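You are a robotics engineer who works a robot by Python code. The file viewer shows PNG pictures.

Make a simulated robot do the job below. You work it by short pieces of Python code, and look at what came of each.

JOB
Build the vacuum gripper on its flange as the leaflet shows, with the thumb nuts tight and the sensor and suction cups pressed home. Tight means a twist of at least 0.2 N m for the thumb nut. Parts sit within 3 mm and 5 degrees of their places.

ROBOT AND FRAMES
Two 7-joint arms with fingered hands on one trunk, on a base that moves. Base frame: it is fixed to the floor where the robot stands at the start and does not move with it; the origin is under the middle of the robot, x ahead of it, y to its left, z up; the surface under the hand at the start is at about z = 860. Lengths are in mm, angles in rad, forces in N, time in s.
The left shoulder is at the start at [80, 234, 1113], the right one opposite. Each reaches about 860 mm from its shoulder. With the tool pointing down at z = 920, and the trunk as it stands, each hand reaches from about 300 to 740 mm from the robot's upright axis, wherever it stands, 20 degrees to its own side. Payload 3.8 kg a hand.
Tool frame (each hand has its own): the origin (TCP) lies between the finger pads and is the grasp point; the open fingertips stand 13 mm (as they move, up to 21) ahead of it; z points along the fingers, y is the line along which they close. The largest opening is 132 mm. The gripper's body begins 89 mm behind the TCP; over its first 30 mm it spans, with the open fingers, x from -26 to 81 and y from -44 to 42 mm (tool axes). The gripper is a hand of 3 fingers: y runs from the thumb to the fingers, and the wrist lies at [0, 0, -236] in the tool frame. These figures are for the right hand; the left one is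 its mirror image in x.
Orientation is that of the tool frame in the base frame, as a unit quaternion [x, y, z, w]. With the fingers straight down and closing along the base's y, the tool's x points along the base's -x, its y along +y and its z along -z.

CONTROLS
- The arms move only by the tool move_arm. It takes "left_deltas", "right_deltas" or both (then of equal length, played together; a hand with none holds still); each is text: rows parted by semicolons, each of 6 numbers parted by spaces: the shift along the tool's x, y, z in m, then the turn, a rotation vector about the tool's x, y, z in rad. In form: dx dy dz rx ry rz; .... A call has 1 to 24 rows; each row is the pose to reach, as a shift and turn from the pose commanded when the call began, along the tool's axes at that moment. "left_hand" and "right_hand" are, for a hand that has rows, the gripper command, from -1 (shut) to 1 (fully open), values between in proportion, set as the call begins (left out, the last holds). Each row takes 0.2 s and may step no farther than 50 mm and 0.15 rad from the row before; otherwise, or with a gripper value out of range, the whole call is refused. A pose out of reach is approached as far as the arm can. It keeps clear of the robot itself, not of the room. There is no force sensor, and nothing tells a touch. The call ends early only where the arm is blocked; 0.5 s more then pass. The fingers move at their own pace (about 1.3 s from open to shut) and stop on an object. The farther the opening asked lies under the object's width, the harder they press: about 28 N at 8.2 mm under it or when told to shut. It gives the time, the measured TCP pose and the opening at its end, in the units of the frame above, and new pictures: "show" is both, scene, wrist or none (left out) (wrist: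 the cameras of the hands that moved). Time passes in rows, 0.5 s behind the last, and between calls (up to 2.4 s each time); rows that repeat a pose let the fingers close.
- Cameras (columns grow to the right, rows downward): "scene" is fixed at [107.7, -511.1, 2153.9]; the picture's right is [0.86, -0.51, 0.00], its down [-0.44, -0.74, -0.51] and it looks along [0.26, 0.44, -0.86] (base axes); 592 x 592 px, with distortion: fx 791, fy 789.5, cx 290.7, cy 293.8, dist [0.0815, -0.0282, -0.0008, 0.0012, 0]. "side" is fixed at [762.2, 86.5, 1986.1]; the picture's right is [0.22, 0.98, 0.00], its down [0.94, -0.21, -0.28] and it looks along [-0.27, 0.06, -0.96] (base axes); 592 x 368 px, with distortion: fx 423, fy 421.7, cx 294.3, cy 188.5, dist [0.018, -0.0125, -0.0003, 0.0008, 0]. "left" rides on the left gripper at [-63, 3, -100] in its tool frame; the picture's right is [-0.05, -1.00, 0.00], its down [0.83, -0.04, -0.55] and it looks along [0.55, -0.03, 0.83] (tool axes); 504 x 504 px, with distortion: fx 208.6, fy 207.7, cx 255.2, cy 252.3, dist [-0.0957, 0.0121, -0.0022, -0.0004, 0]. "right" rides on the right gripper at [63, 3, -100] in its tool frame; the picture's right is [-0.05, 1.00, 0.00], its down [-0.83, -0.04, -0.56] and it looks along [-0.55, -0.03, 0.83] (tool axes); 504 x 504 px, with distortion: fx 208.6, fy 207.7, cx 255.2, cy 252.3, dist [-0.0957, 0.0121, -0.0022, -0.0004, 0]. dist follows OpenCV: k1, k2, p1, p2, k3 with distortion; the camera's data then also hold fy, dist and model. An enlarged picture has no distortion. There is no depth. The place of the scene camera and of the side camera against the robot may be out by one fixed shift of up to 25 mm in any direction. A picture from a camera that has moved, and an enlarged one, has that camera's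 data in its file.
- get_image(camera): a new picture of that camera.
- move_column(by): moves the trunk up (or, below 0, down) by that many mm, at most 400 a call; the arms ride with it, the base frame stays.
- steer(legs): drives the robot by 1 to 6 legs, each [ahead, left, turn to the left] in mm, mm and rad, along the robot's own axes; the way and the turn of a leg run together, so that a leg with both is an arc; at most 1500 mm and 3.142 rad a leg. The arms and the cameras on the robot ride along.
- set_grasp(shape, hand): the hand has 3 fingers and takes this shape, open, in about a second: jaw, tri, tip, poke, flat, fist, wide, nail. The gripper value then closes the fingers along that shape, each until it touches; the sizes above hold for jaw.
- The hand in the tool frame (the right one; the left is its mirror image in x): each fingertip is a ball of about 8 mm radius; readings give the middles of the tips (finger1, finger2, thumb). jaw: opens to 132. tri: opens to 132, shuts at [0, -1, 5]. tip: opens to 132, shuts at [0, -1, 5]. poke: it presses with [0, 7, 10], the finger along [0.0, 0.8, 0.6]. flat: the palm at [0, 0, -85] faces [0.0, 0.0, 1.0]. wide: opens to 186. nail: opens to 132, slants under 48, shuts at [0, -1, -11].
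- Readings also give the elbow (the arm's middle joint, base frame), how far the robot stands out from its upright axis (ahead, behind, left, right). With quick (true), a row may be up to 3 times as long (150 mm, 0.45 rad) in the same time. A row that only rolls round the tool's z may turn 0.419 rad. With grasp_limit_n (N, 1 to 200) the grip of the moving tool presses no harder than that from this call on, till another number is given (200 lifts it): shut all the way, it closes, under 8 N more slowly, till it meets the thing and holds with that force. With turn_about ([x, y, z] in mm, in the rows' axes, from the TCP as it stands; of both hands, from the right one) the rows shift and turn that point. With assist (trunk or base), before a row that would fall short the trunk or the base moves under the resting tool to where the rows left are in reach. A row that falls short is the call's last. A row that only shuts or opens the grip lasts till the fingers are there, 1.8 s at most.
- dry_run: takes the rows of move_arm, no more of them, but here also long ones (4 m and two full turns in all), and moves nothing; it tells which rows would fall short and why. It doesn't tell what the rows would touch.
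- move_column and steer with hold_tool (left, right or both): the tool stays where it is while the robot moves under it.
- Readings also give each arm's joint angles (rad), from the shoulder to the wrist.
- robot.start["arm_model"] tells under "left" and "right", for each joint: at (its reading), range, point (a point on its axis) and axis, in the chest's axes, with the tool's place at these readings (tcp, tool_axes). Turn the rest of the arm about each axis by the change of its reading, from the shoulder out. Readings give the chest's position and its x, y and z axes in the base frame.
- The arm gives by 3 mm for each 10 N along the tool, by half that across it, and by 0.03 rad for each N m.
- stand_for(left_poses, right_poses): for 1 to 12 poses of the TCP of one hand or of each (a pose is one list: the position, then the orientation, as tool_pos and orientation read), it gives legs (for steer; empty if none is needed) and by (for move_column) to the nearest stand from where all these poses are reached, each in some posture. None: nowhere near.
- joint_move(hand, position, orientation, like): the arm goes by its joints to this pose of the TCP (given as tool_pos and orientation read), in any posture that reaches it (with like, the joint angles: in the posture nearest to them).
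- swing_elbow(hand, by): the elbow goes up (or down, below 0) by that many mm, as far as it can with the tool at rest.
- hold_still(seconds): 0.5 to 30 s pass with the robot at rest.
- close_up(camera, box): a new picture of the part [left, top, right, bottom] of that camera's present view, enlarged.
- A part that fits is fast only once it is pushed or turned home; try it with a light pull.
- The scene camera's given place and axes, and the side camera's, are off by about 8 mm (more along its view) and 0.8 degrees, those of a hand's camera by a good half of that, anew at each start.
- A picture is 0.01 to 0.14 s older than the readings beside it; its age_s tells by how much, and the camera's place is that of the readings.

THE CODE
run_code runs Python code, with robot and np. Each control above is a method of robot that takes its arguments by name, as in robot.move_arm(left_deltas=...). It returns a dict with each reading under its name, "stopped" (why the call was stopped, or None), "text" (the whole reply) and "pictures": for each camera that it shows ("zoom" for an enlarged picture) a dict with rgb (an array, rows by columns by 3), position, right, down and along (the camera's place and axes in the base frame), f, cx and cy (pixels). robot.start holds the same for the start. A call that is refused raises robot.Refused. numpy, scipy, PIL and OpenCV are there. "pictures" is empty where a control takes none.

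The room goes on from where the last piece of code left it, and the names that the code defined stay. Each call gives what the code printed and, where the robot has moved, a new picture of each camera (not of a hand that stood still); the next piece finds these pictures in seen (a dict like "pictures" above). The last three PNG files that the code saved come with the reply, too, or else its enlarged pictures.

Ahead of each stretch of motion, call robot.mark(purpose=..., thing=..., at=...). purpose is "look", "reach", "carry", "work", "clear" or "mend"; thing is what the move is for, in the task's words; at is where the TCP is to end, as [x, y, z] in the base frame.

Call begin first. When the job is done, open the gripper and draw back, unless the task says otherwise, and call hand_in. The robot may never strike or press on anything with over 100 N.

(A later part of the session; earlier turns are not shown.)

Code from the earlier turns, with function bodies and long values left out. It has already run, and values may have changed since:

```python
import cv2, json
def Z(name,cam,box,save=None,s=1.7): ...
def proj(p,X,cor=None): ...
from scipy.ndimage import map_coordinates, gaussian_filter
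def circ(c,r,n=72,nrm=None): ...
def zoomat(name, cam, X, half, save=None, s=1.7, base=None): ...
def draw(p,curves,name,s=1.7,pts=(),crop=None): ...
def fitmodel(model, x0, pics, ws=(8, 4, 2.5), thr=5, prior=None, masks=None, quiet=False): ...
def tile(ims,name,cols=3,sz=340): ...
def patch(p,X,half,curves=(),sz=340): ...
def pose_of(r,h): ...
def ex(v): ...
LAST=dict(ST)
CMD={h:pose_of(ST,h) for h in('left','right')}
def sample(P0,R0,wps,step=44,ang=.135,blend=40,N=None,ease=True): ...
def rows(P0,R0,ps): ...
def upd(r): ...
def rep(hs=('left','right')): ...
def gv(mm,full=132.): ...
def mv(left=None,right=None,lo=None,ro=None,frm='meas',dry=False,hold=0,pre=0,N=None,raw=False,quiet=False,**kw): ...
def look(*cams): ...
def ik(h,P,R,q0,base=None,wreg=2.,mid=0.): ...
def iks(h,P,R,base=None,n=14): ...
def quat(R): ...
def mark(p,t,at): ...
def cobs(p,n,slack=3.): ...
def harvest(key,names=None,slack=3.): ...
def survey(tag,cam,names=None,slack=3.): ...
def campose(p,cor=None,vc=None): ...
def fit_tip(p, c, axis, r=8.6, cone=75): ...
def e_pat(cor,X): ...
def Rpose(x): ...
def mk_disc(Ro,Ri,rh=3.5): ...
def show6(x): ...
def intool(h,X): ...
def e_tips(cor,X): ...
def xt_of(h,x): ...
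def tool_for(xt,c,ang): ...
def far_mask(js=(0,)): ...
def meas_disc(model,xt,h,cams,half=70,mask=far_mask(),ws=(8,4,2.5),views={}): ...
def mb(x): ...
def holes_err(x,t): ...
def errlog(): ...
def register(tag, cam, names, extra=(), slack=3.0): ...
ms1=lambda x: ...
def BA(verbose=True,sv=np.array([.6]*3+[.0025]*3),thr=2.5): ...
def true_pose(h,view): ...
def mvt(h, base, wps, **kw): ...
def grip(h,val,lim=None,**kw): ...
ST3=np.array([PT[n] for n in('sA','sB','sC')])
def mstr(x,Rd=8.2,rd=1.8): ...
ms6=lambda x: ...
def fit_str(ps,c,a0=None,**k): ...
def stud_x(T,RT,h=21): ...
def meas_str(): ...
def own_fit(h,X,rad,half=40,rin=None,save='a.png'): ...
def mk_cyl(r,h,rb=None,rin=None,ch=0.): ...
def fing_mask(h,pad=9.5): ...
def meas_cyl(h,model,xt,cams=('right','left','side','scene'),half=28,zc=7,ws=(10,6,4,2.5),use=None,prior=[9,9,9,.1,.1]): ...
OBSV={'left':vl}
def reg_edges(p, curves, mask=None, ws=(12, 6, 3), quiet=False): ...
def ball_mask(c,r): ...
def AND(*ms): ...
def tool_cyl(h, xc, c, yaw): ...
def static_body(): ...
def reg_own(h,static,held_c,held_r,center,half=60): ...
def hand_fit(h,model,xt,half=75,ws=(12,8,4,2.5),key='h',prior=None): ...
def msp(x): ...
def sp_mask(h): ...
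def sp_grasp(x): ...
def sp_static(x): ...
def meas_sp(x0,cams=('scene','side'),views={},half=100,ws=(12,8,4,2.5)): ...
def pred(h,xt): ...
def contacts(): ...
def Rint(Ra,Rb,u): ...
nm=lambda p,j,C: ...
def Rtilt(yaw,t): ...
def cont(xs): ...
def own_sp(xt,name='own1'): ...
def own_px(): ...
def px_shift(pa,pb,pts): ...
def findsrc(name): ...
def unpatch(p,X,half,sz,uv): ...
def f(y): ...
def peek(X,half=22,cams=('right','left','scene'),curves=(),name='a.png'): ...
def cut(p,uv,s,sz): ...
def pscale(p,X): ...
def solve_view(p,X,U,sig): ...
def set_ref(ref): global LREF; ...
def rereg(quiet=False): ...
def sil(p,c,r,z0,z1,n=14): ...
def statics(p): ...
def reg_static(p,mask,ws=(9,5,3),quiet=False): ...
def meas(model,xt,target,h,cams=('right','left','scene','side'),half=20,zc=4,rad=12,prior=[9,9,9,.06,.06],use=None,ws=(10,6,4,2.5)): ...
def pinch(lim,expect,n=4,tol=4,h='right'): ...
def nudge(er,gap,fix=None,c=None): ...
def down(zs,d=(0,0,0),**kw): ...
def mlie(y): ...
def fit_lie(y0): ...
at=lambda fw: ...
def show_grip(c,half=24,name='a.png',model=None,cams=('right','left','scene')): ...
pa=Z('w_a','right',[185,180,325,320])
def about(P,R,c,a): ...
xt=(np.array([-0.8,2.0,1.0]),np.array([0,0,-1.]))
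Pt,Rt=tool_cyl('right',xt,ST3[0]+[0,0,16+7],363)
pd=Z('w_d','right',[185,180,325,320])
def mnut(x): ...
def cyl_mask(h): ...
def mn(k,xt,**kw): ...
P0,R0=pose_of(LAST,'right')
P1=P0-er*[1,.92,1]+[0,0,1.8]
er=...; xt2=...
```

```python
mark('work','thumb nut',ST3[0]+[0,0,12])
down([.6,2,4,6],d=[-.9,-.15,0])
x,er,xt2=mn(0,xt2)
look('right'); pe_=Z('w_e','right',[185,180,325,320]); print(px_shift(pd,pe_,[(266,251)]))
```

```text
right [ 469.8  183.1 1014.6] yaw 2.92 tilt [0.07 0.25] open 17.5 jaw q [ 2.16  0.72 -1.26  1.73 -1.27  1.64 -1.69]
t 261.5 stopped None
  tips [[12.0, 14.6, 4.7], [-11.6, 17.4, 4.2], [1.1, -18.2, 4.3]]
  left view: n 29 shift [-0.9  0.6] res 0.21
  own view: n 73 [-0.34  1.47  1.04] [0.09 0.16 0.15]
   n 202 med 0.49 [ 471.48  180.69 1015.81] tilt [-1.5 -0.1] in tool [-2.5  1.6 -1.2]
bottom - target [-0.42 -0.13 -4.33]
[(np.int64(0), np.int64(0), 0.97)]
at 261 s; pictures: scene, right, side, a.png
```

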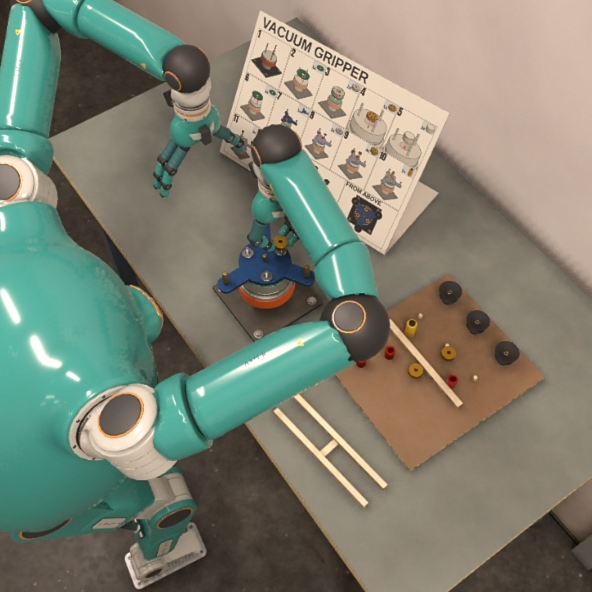

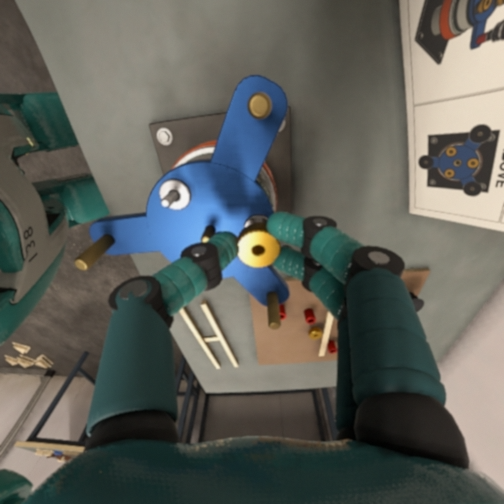

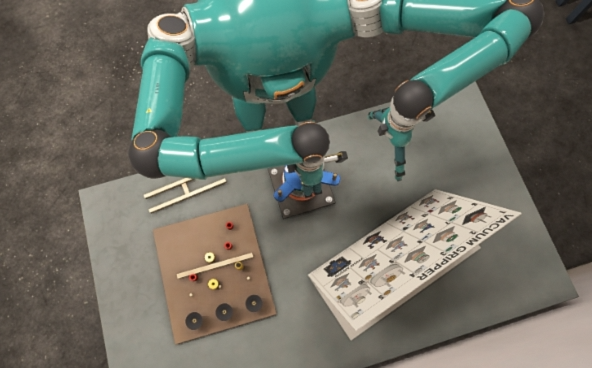

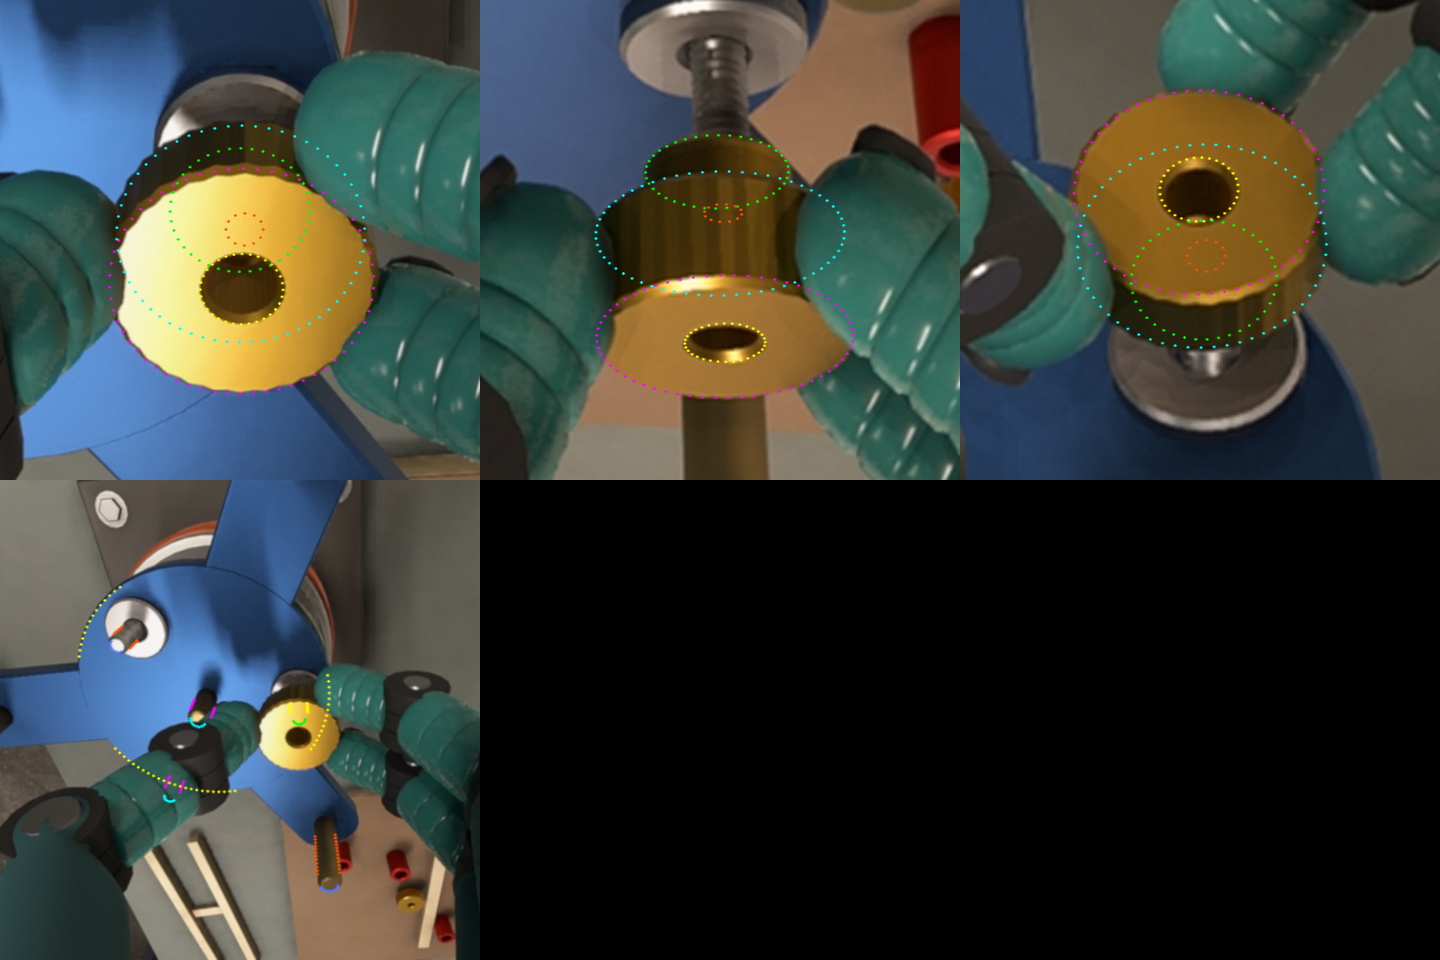

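```python
down([2,4],d=[.2,0,0])
x,er,xt2=mn(0,xt2)
look('right'); pe_=Z('w_e','right',[185,180,325,320]); print(px_shift(pd,pe_,[(266,251)]))
```

```text
right [ 469.8  182.3 1012.9] yaw 3.08 tilt [-0.    0.16] open 16.8 jaw q [ 2.15  0.72 -1.26  1.73 -1.28  1.64 -1.69]
t 262.2 stopped None
  tips [[12.0, 14.6, 4.7], [-11.6, 17.4, 4.2], [1.1, -18.2, 4.3]]
  left view: n 28 shift [-0.6  0.6] res 0.17
  own view: n 79 [-0.86  0.61  0.51] [-0.02  0.24  0.16]
   n 108 med 0.35 [ 470.63  178.98 1014.02] tilt [-1.9 -0.1] in tool [-3.4  0.7 -1.1]
bottom - target [-1.27 -1.95 -6.11]
[(np.int64(-1), np.int64(-1), 0.97)]
at 262 s; pictures: scene, right, side, a.png
```

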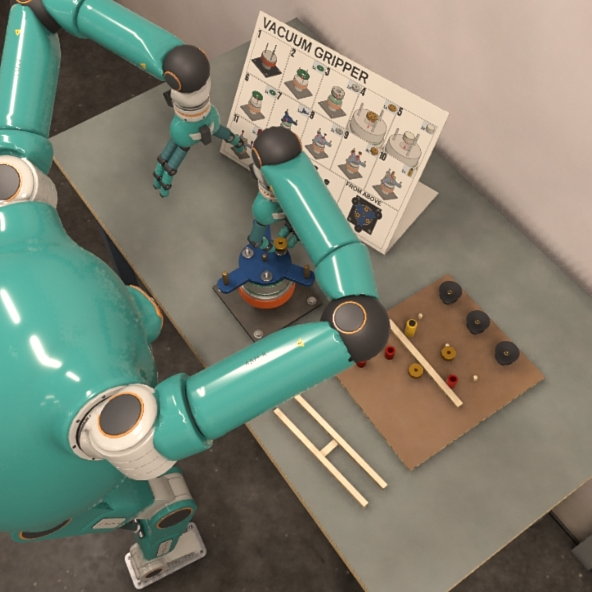

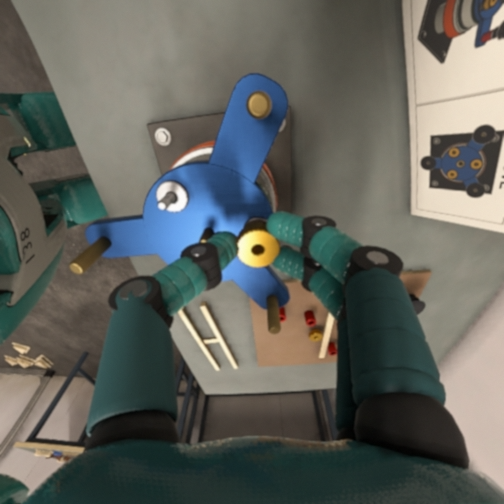

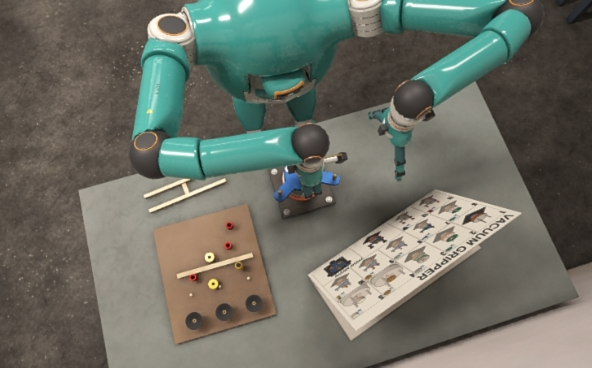

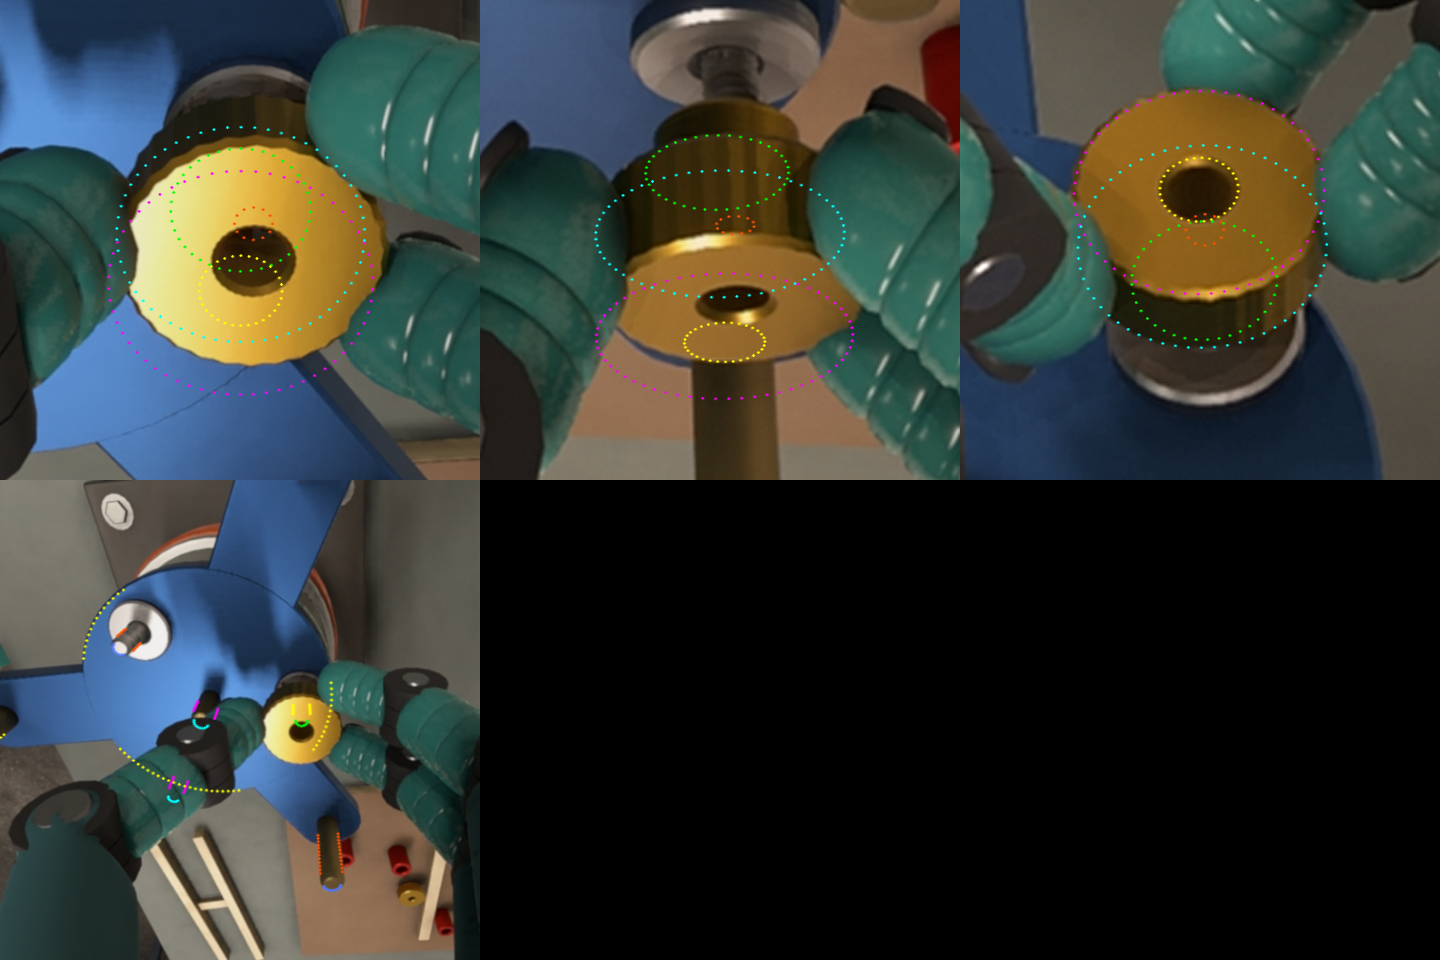

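```python
def nutz(k,z0,save='a.png',cams=('left','scene','side'),rng=5):
    rereg(True); c=np.r_[ST3[k][:2],z0]; ps=[zoomat('nz'+c_,c_,c-[0,0,8],30) for c_ in cams]; ps[0]['view']=OBSV['left']; cm=cyl_mask('right'); best=None
    for z in np.arange(z0-rng,z0+rng+.01,.25):
        sc=0
        for p in ps:
            if '_gm' not in p:
                g=gaussian_filter(p['rgb'].astype(float),(1,1,0)); p['_gm']=np.sqrt((np.gradient(g,axis=0)**2+np.gradient(g,axis=1)**2).sum(2))
            for j,C in enumerate(mnut(np.r_[ST3[k][:2],z,0,0])):
                m=cm(p,j,C); U=proj(p,C)[m]
                if len(U): sc+=np.minimum(map_coordinates(p['_gm'],[U[:,1],U[:,0]],order=1),12).sum()*(2 if p['cam']=='left' else 1)
        if best is None or sc>best[0]: best=(sc,z)
    x=fitmodel(mnut,np.r_[ST3[k][:2],best[1],0,0],ps,ws=(5,3,2.5),masks=cm,prior=[1,1,3,.02,.02],quiet=True)
    print('  nut',k,'top %.2f'%x[2],'xy off',(x[:2]-ST3[k][:2]).round(2),'tilt',np.degrees(x[3:]).round(1))
    if save: look('right'); pr=zoomat('nzr','right',x[:3]-[0,0,6],32); tile([patch(q,x[:3]-[0,0,10],24,mnut(x),400) for q in ps]+[patch(pr,x[:3]-[0,0,6],26,[],400)],save,4,400)
    return x
def screw(ang,dz,off,step=.40,base=None,**kw):
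    Pc,Rc_=base or CMD['right']; c=Pc+Rc_@np.r_[off,0]; n=int(np.ceil(abs(ang)/step))
    w=np.ones(n); 
    if n>=3: n+=1; w=np.ones(n); w[0]=w[-1]=.55
    u=np.cumsum(w)/w.sum(); ps_=[]
    for t in u: p,R=about(Pc,Rc_,c,-ang*t); ps_.append((p+[0,0,dz*t],R))
    return mv(right=ps_,frm='cmd',raw=True,**kw)
x=nutz(0,1012,save=None)
OFF=np.array([-1.0,1.8])
screw(.8,-4,OFF); print(LAST['right_fingertips'])
x=nutz(0,1009)
look('right'); pe_=Z('w_e','right',[185,180,325,320]); print(px_shift(pd,pe_,[(266,251)]))
```

```text
nut 0 top 1011.45 xy off [-0.41  0.13] tilt [-1.8  0.2]
Traceback (most recent call last):
  File "code163", line 25, in <module>
    screw(.8,-4,OFF); print(LAST['right_fingertips'])
    ~~~~~^^^^^^^^^^^
  File "code163", line 22, in screw
    return mv(right=ps_,frm='cmd',raw=True,**kw)
  File "code16", line 56, in mv
    r=upd(robot.move_arm(**a,**kw)); LOG.append((a,{k:v for k,v in r.items() if k!='pictures'}))
          ~~~~~~~~~~~~~~^^^^^^^^^^
Refused: row 1 steps farther than a row can; nothing moved
at 262 s; pictures: scene, side, 1326_zoom.png, 1327_zoom.png, 1328_zoom.png
```

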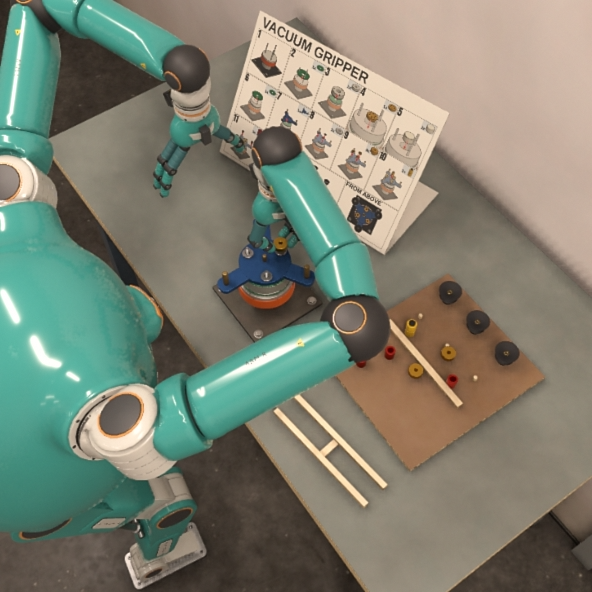

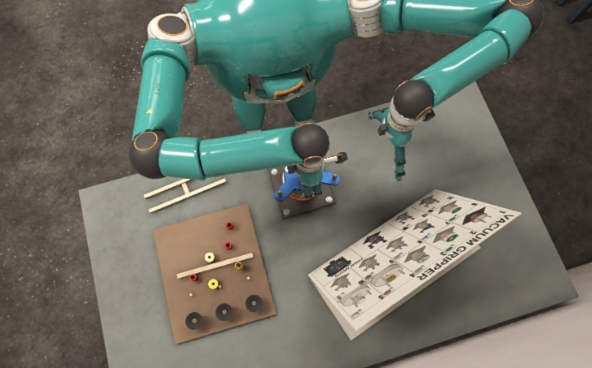

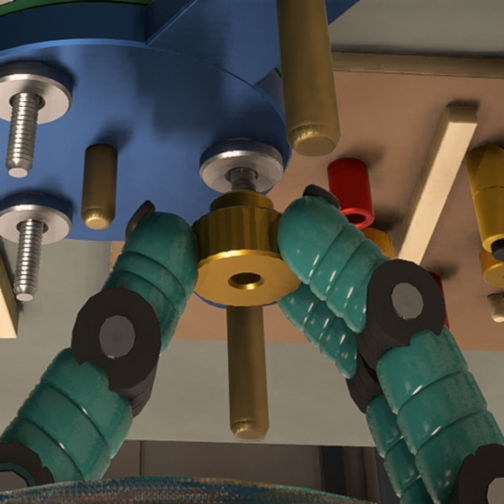

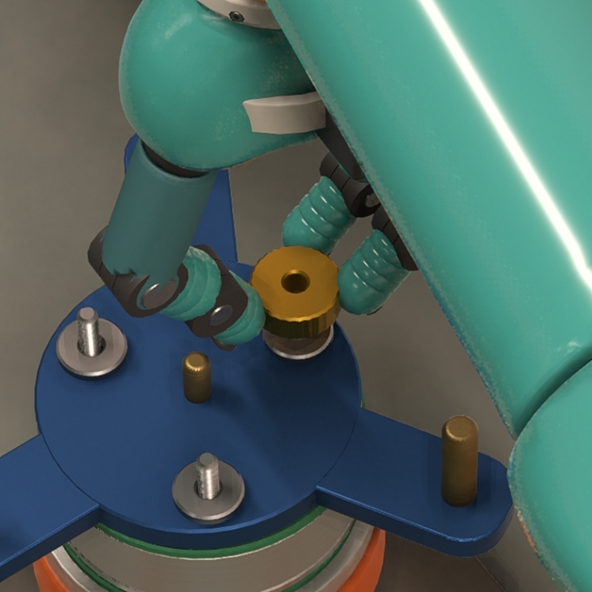

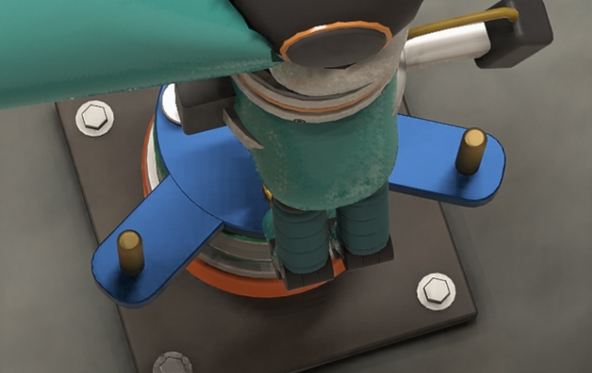

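```python
screw(.6,-4,OFF,step=.14); print(LAST['right_fingertips'])
x=nutz(0,1009)
look('right'); pe_=Z('w_e','right',[185,180,325,320]); print(px_shift(pd,pe_,[(266,251)]))
```

```text
right [ 471.3  183.5 1008.4] yaw 328.51 tilt [0.46 0.12] open 16.4 jaw q [ 2.18  0.73 -1.31  1.74 -1.27  1.6  -1.1 ]
t 263.7 stopped None
[[12.0, 14.6, 4.7], [-11.6, 17.4, 4.2], [1.1, -18.2, 4.3]]
  nut 0 top 1008.32 xy off [ 0.14 -0.09] tilt [-0.9 -1. ]
[(np.int64(-10), np.int64(9), 0.53)]
at 264 s; pictures: scene, right, side, a.png
```

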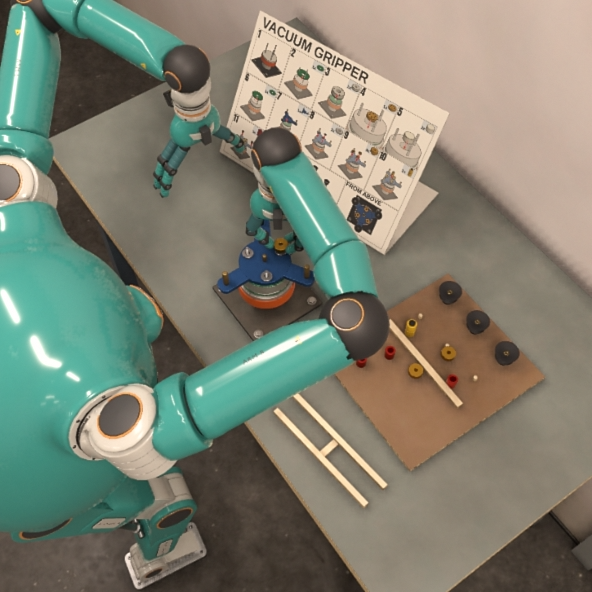

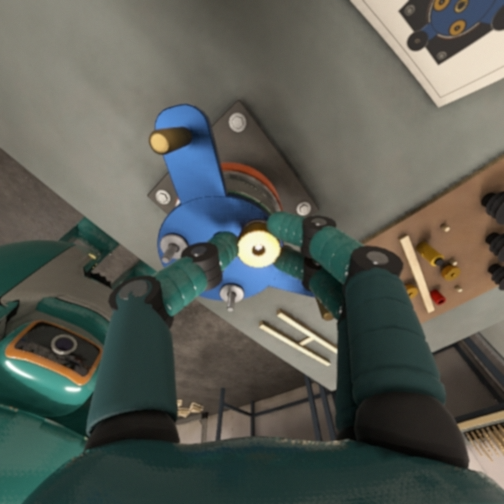

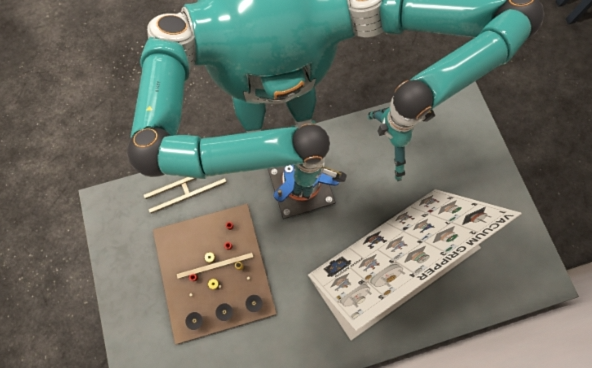

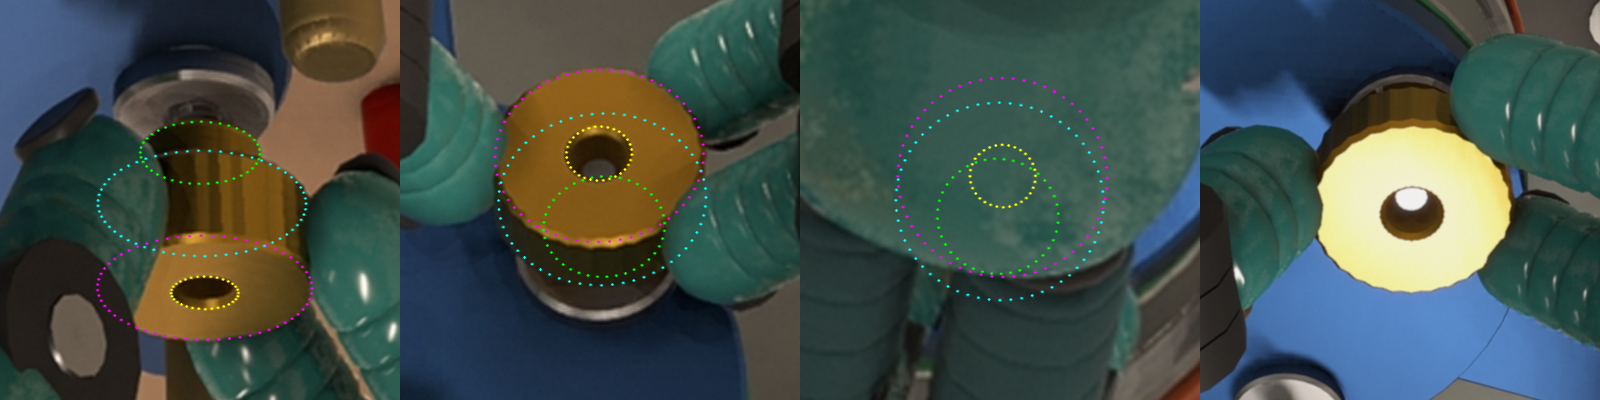

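```python
screw(3.9,-1.0,OFF,step=.38); print(LAST['right_fingertips'],LAST["right joints allow a turn about the tool's z of"])
x=nutz(0,1007)
```

```text
right [ 469.3  180.5 1008.1] yaw 104.82 tilt [-0.11 -0.01] open 16.2 jaw q [ 2.56  0.74 -1.83  1.74 -0.94  1.24  2.62]
t 266.8 stopped None
[[11.5, 14.3, 5.1], [-12.3, 15.9, 4.8], [1.1, -18.2, 4.3]] [0.873, -5.76]
  nut 0 top 1007.59 xy off [ 0.11 -0.16] tilt [-0.4 -0.2]
at 267 s; pictures: scene, right, side, a.png
```

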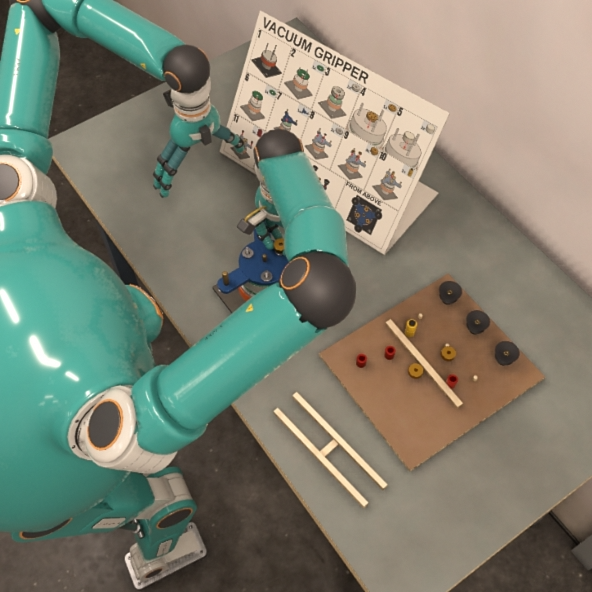

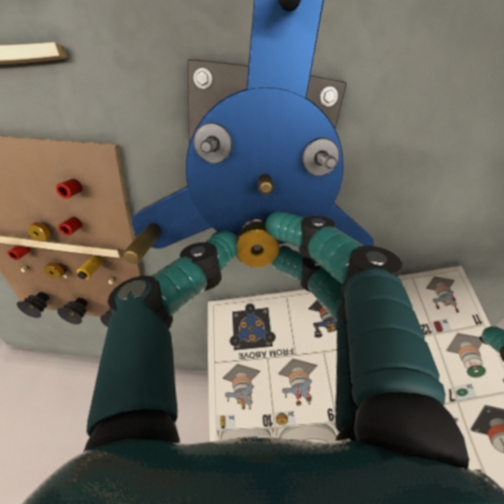

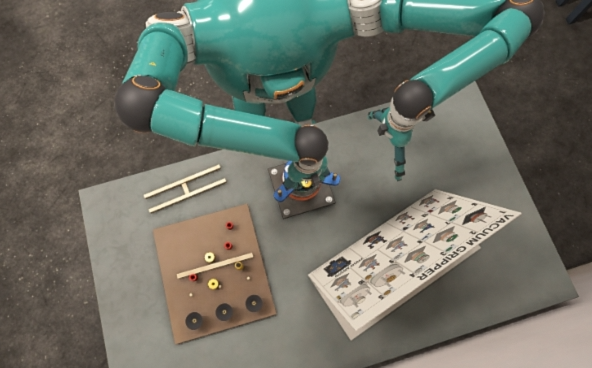

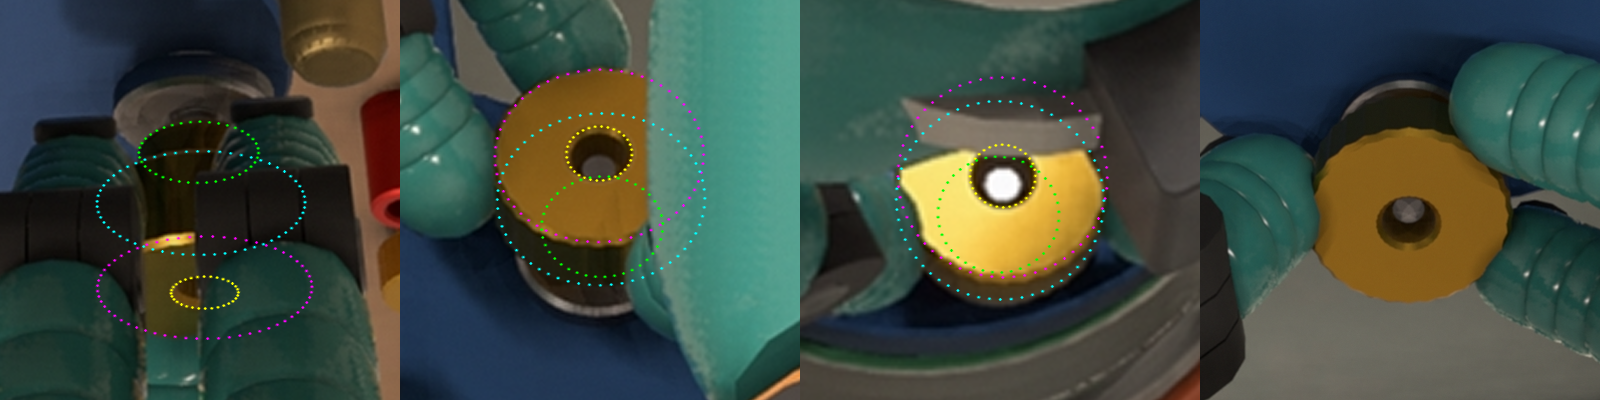

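```python
def rollrows(P,R,c,ang,dz=0,step=.40):
    n=int(np.ceil(abs(ang)/step+.8)); w=np.ones(n); w[0]=w[-1]=.6; u=np.cumsum(w)/w.sum()
    return [(lambda q:(q[0]+[0,0,dz*t],q[1]))(about(P,R,c,ang*t)) for t in u]
def rewind(ang,off_old,off_new,dz,d=(0,0),up=8.5,op=30):
    Pc,Rc_=CMD['right']; c=Pc+Rc_@np.r_[off_old,0]+np.r_[d,0]; P1=c-Rc_@np.r_[off_new,0]
    ps_=[(Pc,Rc_),((Pc+P1)/2+[0,0,up*.55],Rc_),(P1+[0,0,up],Rc_)]; ps_+=rollrows(P1+[0,0,up],Rc_,c+[0,0,up],ang); Pe,Re=ps_[-1]
    ps_+=[(Pe+[0,0,(dz-up)*.6],Re),(Pe+[0,0,dz-up],Re)]
    return mv(right=ps_,frm='cmd',raw=True,ro=gv(op))
def own_nut(k,z,save='b.png'):
    look('right'); c=np.r_[ST3[k][:2],z]; p=zoomat('own','right',c-[0,0,4],34); cm=cyl_mask('right'); m=lambda y:mnut(np.r_[y[:2],z,0,0])[:3]
    y=fitmodel(m,c[:2],[p],ws=(22,10,5,2.5),masks=cm,quiet=True); t=intool('right',np.r_[y,z]); print('  nut in tool',t.round(2))
    if save: draw(p,m(y),save,1.1)
    return t
OFF2=np.array([-.3,1.5])
rewind(5.25,OFF,OFF2,1.0); print(LAST['right_fingertips'])
x=nutz(0,1007.5); t=own_nut(0,x[2])
```

```text
right [ 470.9  181.7 1009.5] yaw 46.06 tilt [-0.47  0.07] open 31.4 jaw q [ 2.1   0.71 -1.2   1.73 -1.32  1.69 -2.43]
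t 271.7 stopped None
[[12.5, 23.6, 5.2], [-12.8, 22.8, 4.8], [0.5, -23.4, 3.4]]
  nut 0 top 1007.51 xy off [ 0.25 -0.13] tilt [-1.6 -0.4]
  nut in tool [-2.7   0.52  1.97]
at 272 s; pictures: scene, right, side, a.png, b.png
```

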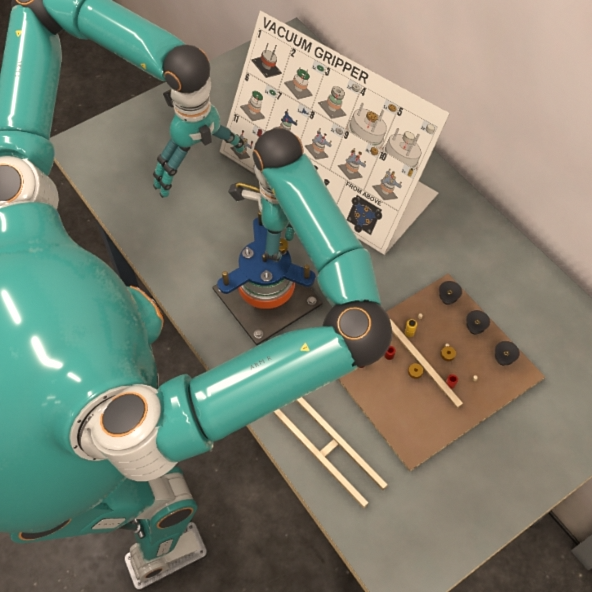

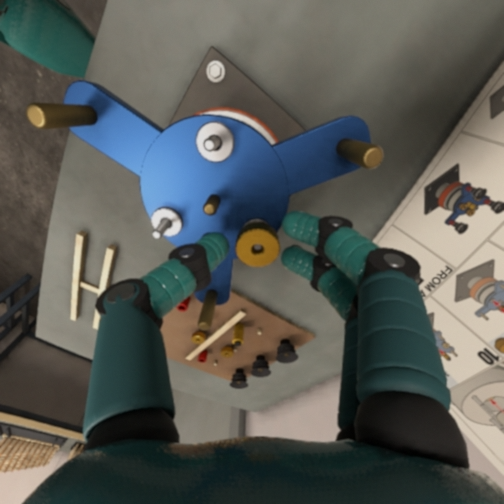

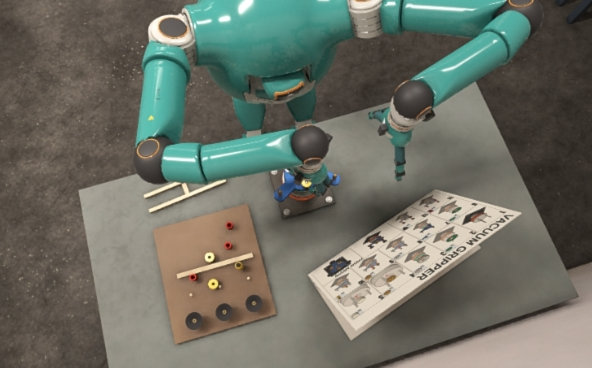

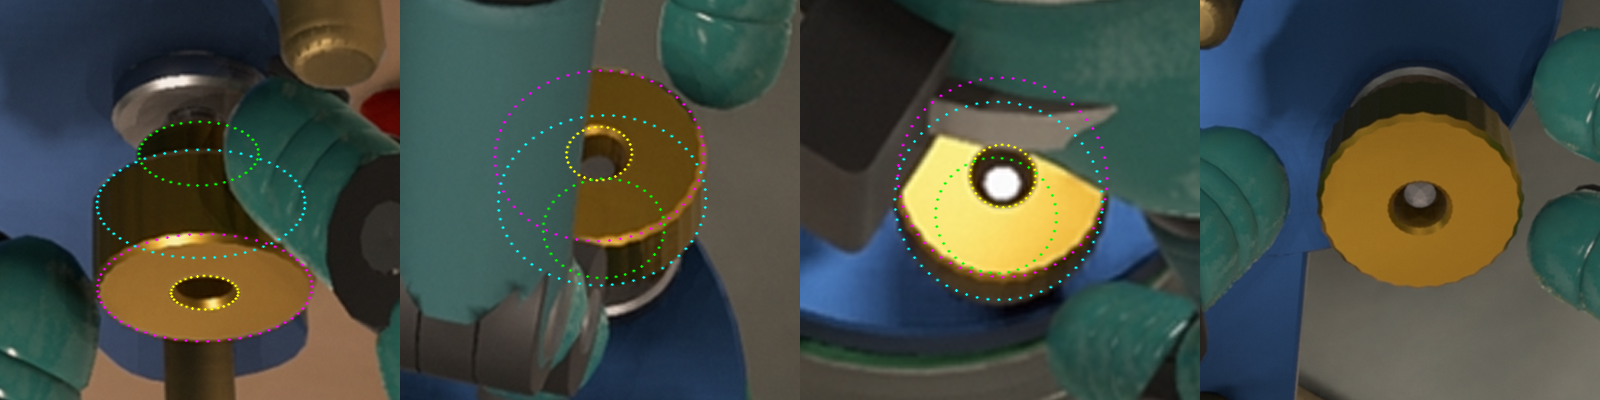

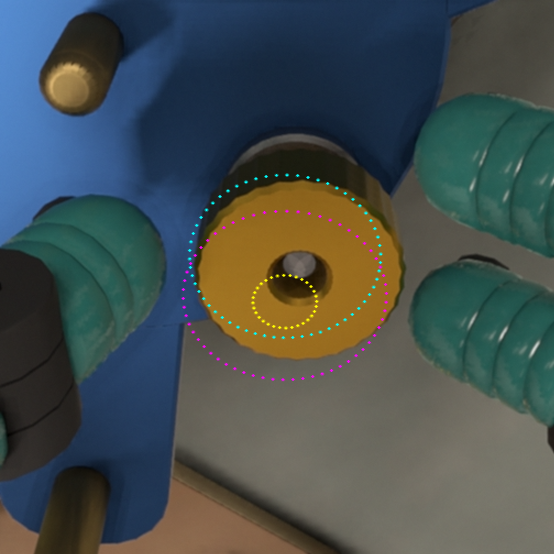

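```python
def own_nut(k,z,save='b.png'):
    look('right'); c=np.r_[ST3[k][:2],z]; p=zoomat('own','right',c-[0,0,4],34); cm=cyl_mask('right'); m=lambda y:mnut(np.r_[y[:2],z,0,0])[:3]
    b=p['rgb'].astype(int); g=((b[...,0]>b[...,2]*1.5+12)&(b[...,1]>b[...,2]*1.25)).astype(np.uint8); g=cv2.morphologyEx(g,cv2.MORPH_OPEN,np.ones((5,5),np.uint8)); gf=gaussian_filter(g.astype(float),1.5)
    best=None
    for dx in np.arange(-5,5.1,.5):
        for dy in np.arange(-5,5.1,.5):
            cc=c+[dx,dy,-.4]; A=circ(cc,11.6,40); B=circ(cc,13.4,40); o,_=campose(p); far=((o-A)*(A-cc)).sum(1)<0; a=proj(p,A[far]); b_=proj(p,B[far])
            sc=(map_coordinates(gf,[a[:,1],a[:,0]],order=1)-map_coordinates(gf,[b_[:,1],b_[:,0]],order=1)).sum()
            if best is None or sc>best[0]: best=(sc,cc[:2])
    y=fitmodel(m,best[1],[p],ws=(4,2.5),masks=cm,quiet=True); t=intool('right',np.r_[y,z]); print('  nut in tool',t.round(2))
    if save: draw(p,m(y),save,1.1)
    return t
t=own_nut(0,x[2])
def stroke(ang,off,lim,dz,hold=4,step=.40,d=(0,0,0)):
    Pc,Rc_=CMD['right']; Pc=Pc+np.array(d); c=Pc+Rc_@np.r_[off,0]
    r=mv(right=[(Pc,Rc_)]*hold+rollrows(Pc,Rc_,c,-ang,dz,step),frm='cmd',raw=True,ro=-1,grasp_limit_n=lim); print('  tips',LAST['right_fingertips']); return r
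stroke(5.25,OFF2,10,-1.0,d=(0,0,-.6))
x=nutz(0,1006.7)
```

```text
nut in tool [0.67 2.47 1.98]
right [ 470.5  179.9 1006.2] yaw 104.93 tilt [-0.45 -0.06] open 18.5 jaw q [ 2.53  0.74 -1.8   1.73 -0.96  1.26  2.63]
t 276.2 stopped None
  tips [[11.9, 14.4, 5.3], [-12.1, 16.0, 5.5], [0.4, -19.1, 4.3]]
  nut 0 top 1006.78 xy off [ 0.12 -0.13] tilt [-0.6 -0.5]
at 276 s; pictures: scene, right, side, b.png, a.png
```

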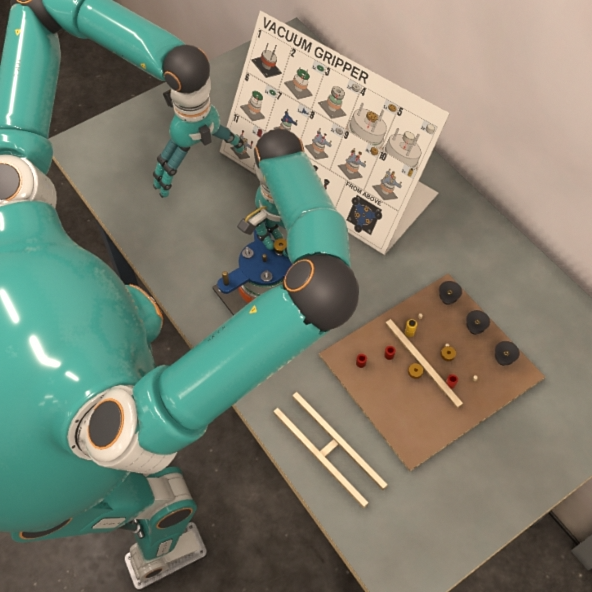

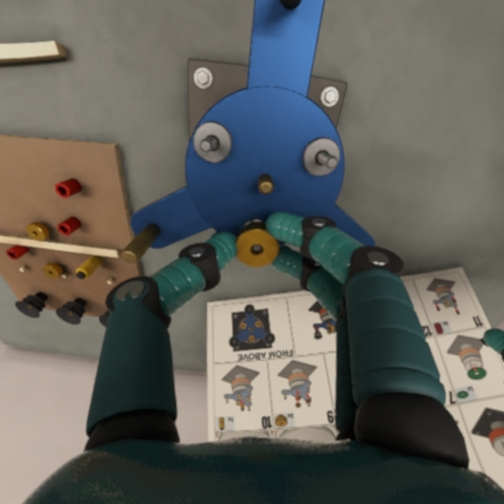

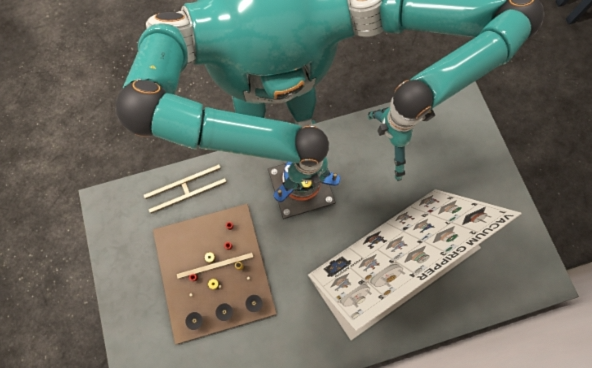

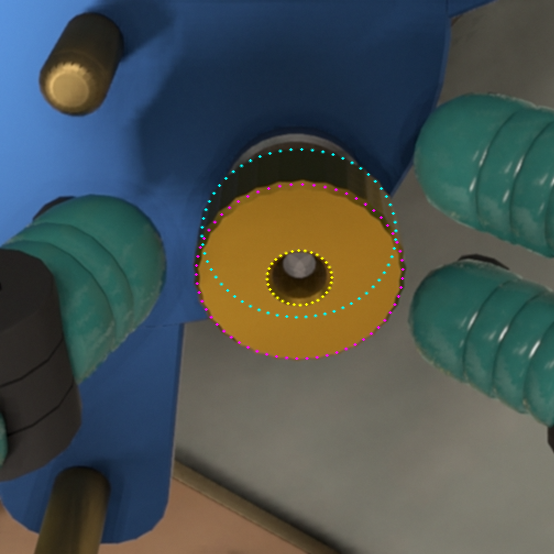

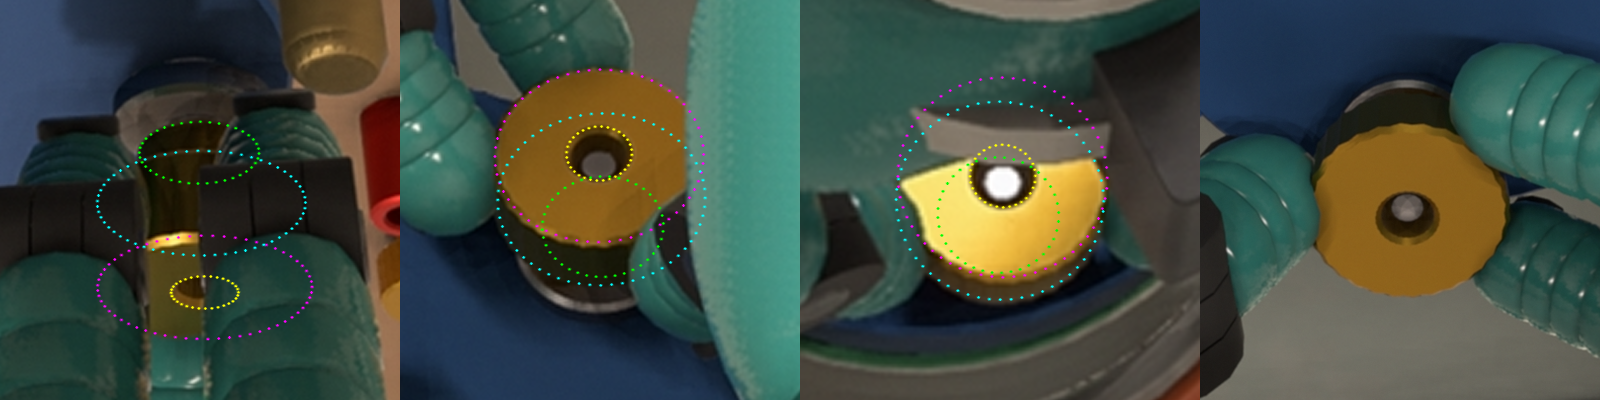

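```python
z=x[2]
for i in range(2):
    rewind(5.25,OFF2,OFF2,0.2)
    x=nutz(0,z,save=None); t=own_nut(0,x[2],save=None)
    if abs(t[0])>2.2 or abs(t[1]-1.8)>2: print('off centre'); break
    stroke(5.25,OFF2,10,-.9)
    x=nutz(0,z-.8,save='ab'[i]+'.png'); z=x[2]
```

```text
right [ 470.7  179.8 1005.8] yaw 45.95 tilt [-0.32  0.13] open 30.3 jaw q [ 2.05  0.7  -1.17  1.73 -1.35  1.71 -2.43]
t 281.2 stopped None
  nut 0 top 1006.74 xy off [ 0.21 -0.13] tilt [-1.7 -0.3]
  nut in tool [ 1.69  2.7  -0.93]
right [ 470.7  180.7 1004.6] yaw 104.82 tilt [-0.57 -0.07] open 17.6 jaw q [ 2.51  0.74 -1.76  1.73 -0.98  1.29  2.65]
t 285.7 stopped None
  tips [[11.3, 14.8, 5.0], [-11.2, 16.2, 6.3], [0.8, -18.7, 4.0]]
  nut 0 top 1006.08 xy off [ 0.2  -0.14] tilt [-1.  -0.3]
right [ 470.7  183.  1006.9] yaw 45.84 tilt [-0.17  0.19] open 29.8 jaw q [ 2.07  0.7  -1.16  1.74 -1.35  1.72 -2.42]
t 290.8 stopped None
  nut 0 top 1005.92 xy off [ 0.21 -0.14] tilt [-1.8 -0.3]
  nut in tool [ 0.44 -0.06  0.98]
right [ 471.1  180.4 1005.4] yaw 105.17 tilt [-0.34 -0.05] open 15.5 jaw q [ 2.48  0.74 -1.73  1.73 -1.01  1.31  2.66]
t 295.3 stopped None
  tips [[12.4, 13.0, 5.0], [-11.7, 14.2, 5.4], [0.1, -17.1, 4.2]]
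  nut 0 top 1005.12 xy off [ 0.19 -0.12] tilt [-1.5 -1.3]
at 295 s; pictures: scene, right, side, a.png, b.png
```

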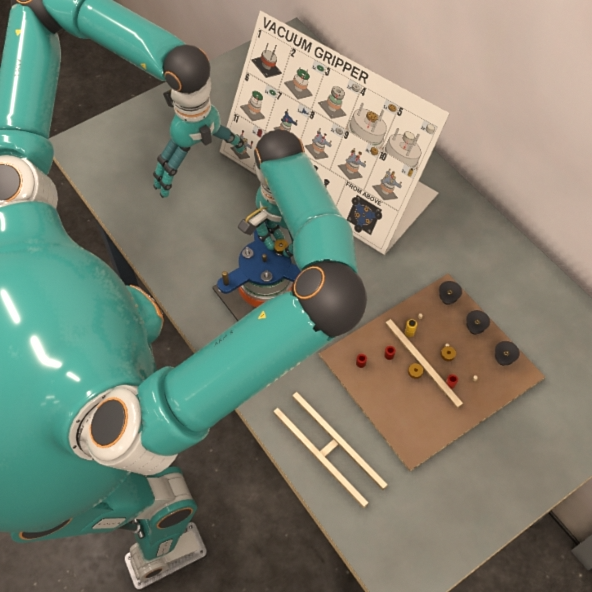

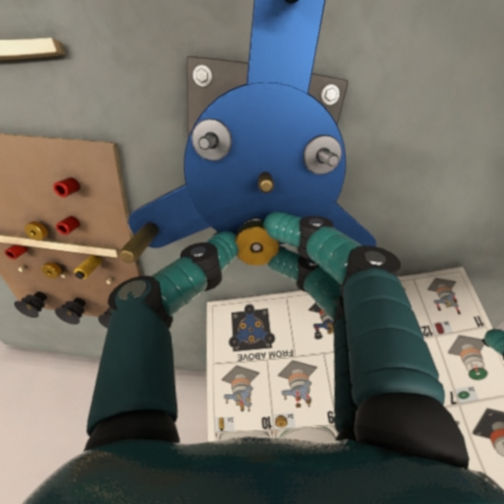

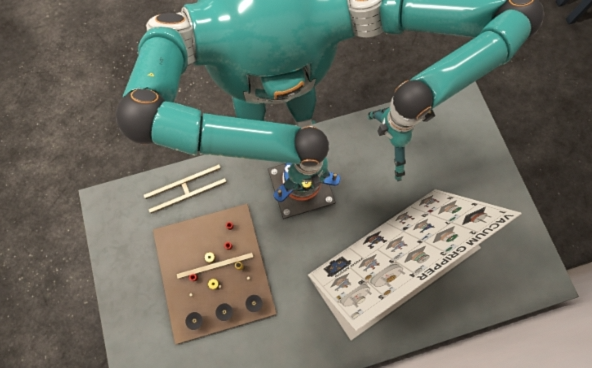

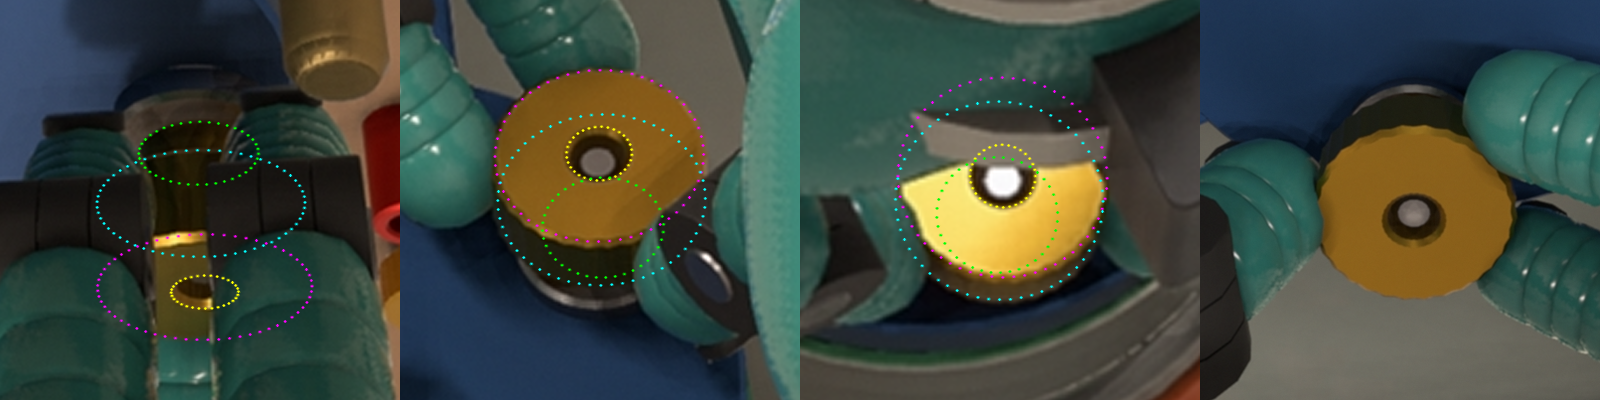

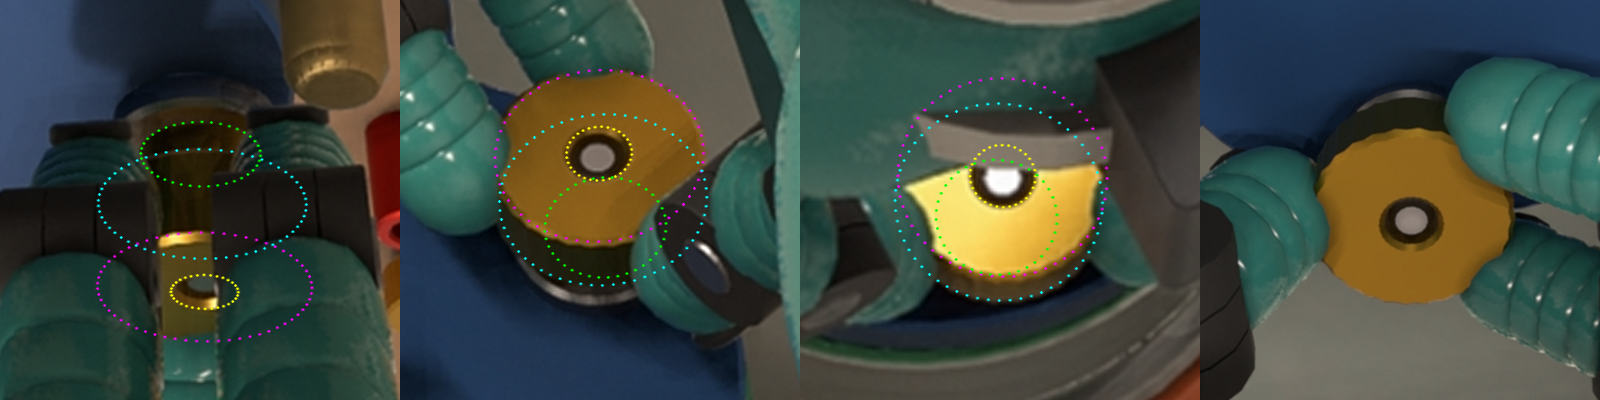

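```python
rewind(3.9,OFF2,OFF2,0.0,up=8.0)
x=nutz(0,1005.1,save=None); t=own_nut(0,x[2],save=None)
def knurl(k,z,N=None,save=None):
    out={}; ims=[]
    for cam in('right','left','scene','side'):
        look(cam); c=np.r_[ST3[k][:2],z]; p=zoomat('kn',cam,c-[0,0,3],18); p['view']=OBSV['left'] if cam=='left' else None
        ims.append(patch(p,c-[0,0,3],17,[],480)); out[cam]=p
    if save: tile(ims,save,4,480)
    return out
K0=knurl(0,x[2],save='a.png')
```

```text
right [ 470.3  181.3 1003.4] yaw 328.67 tilt [0.04 0.16] open 30.0 jaw q [ 2.15  0.72 -1.27  1.74 -1.29  1.63 -1.09]
t 299.7 stopped None
  nut 0 top 1005.22 xy off [0.2  0.04] tilt [-1.4 -0.6]
  nut in tool [ 5.55  1.89 -1.8 ]
at 300 s; pictures: scene, right, side, a.png
```

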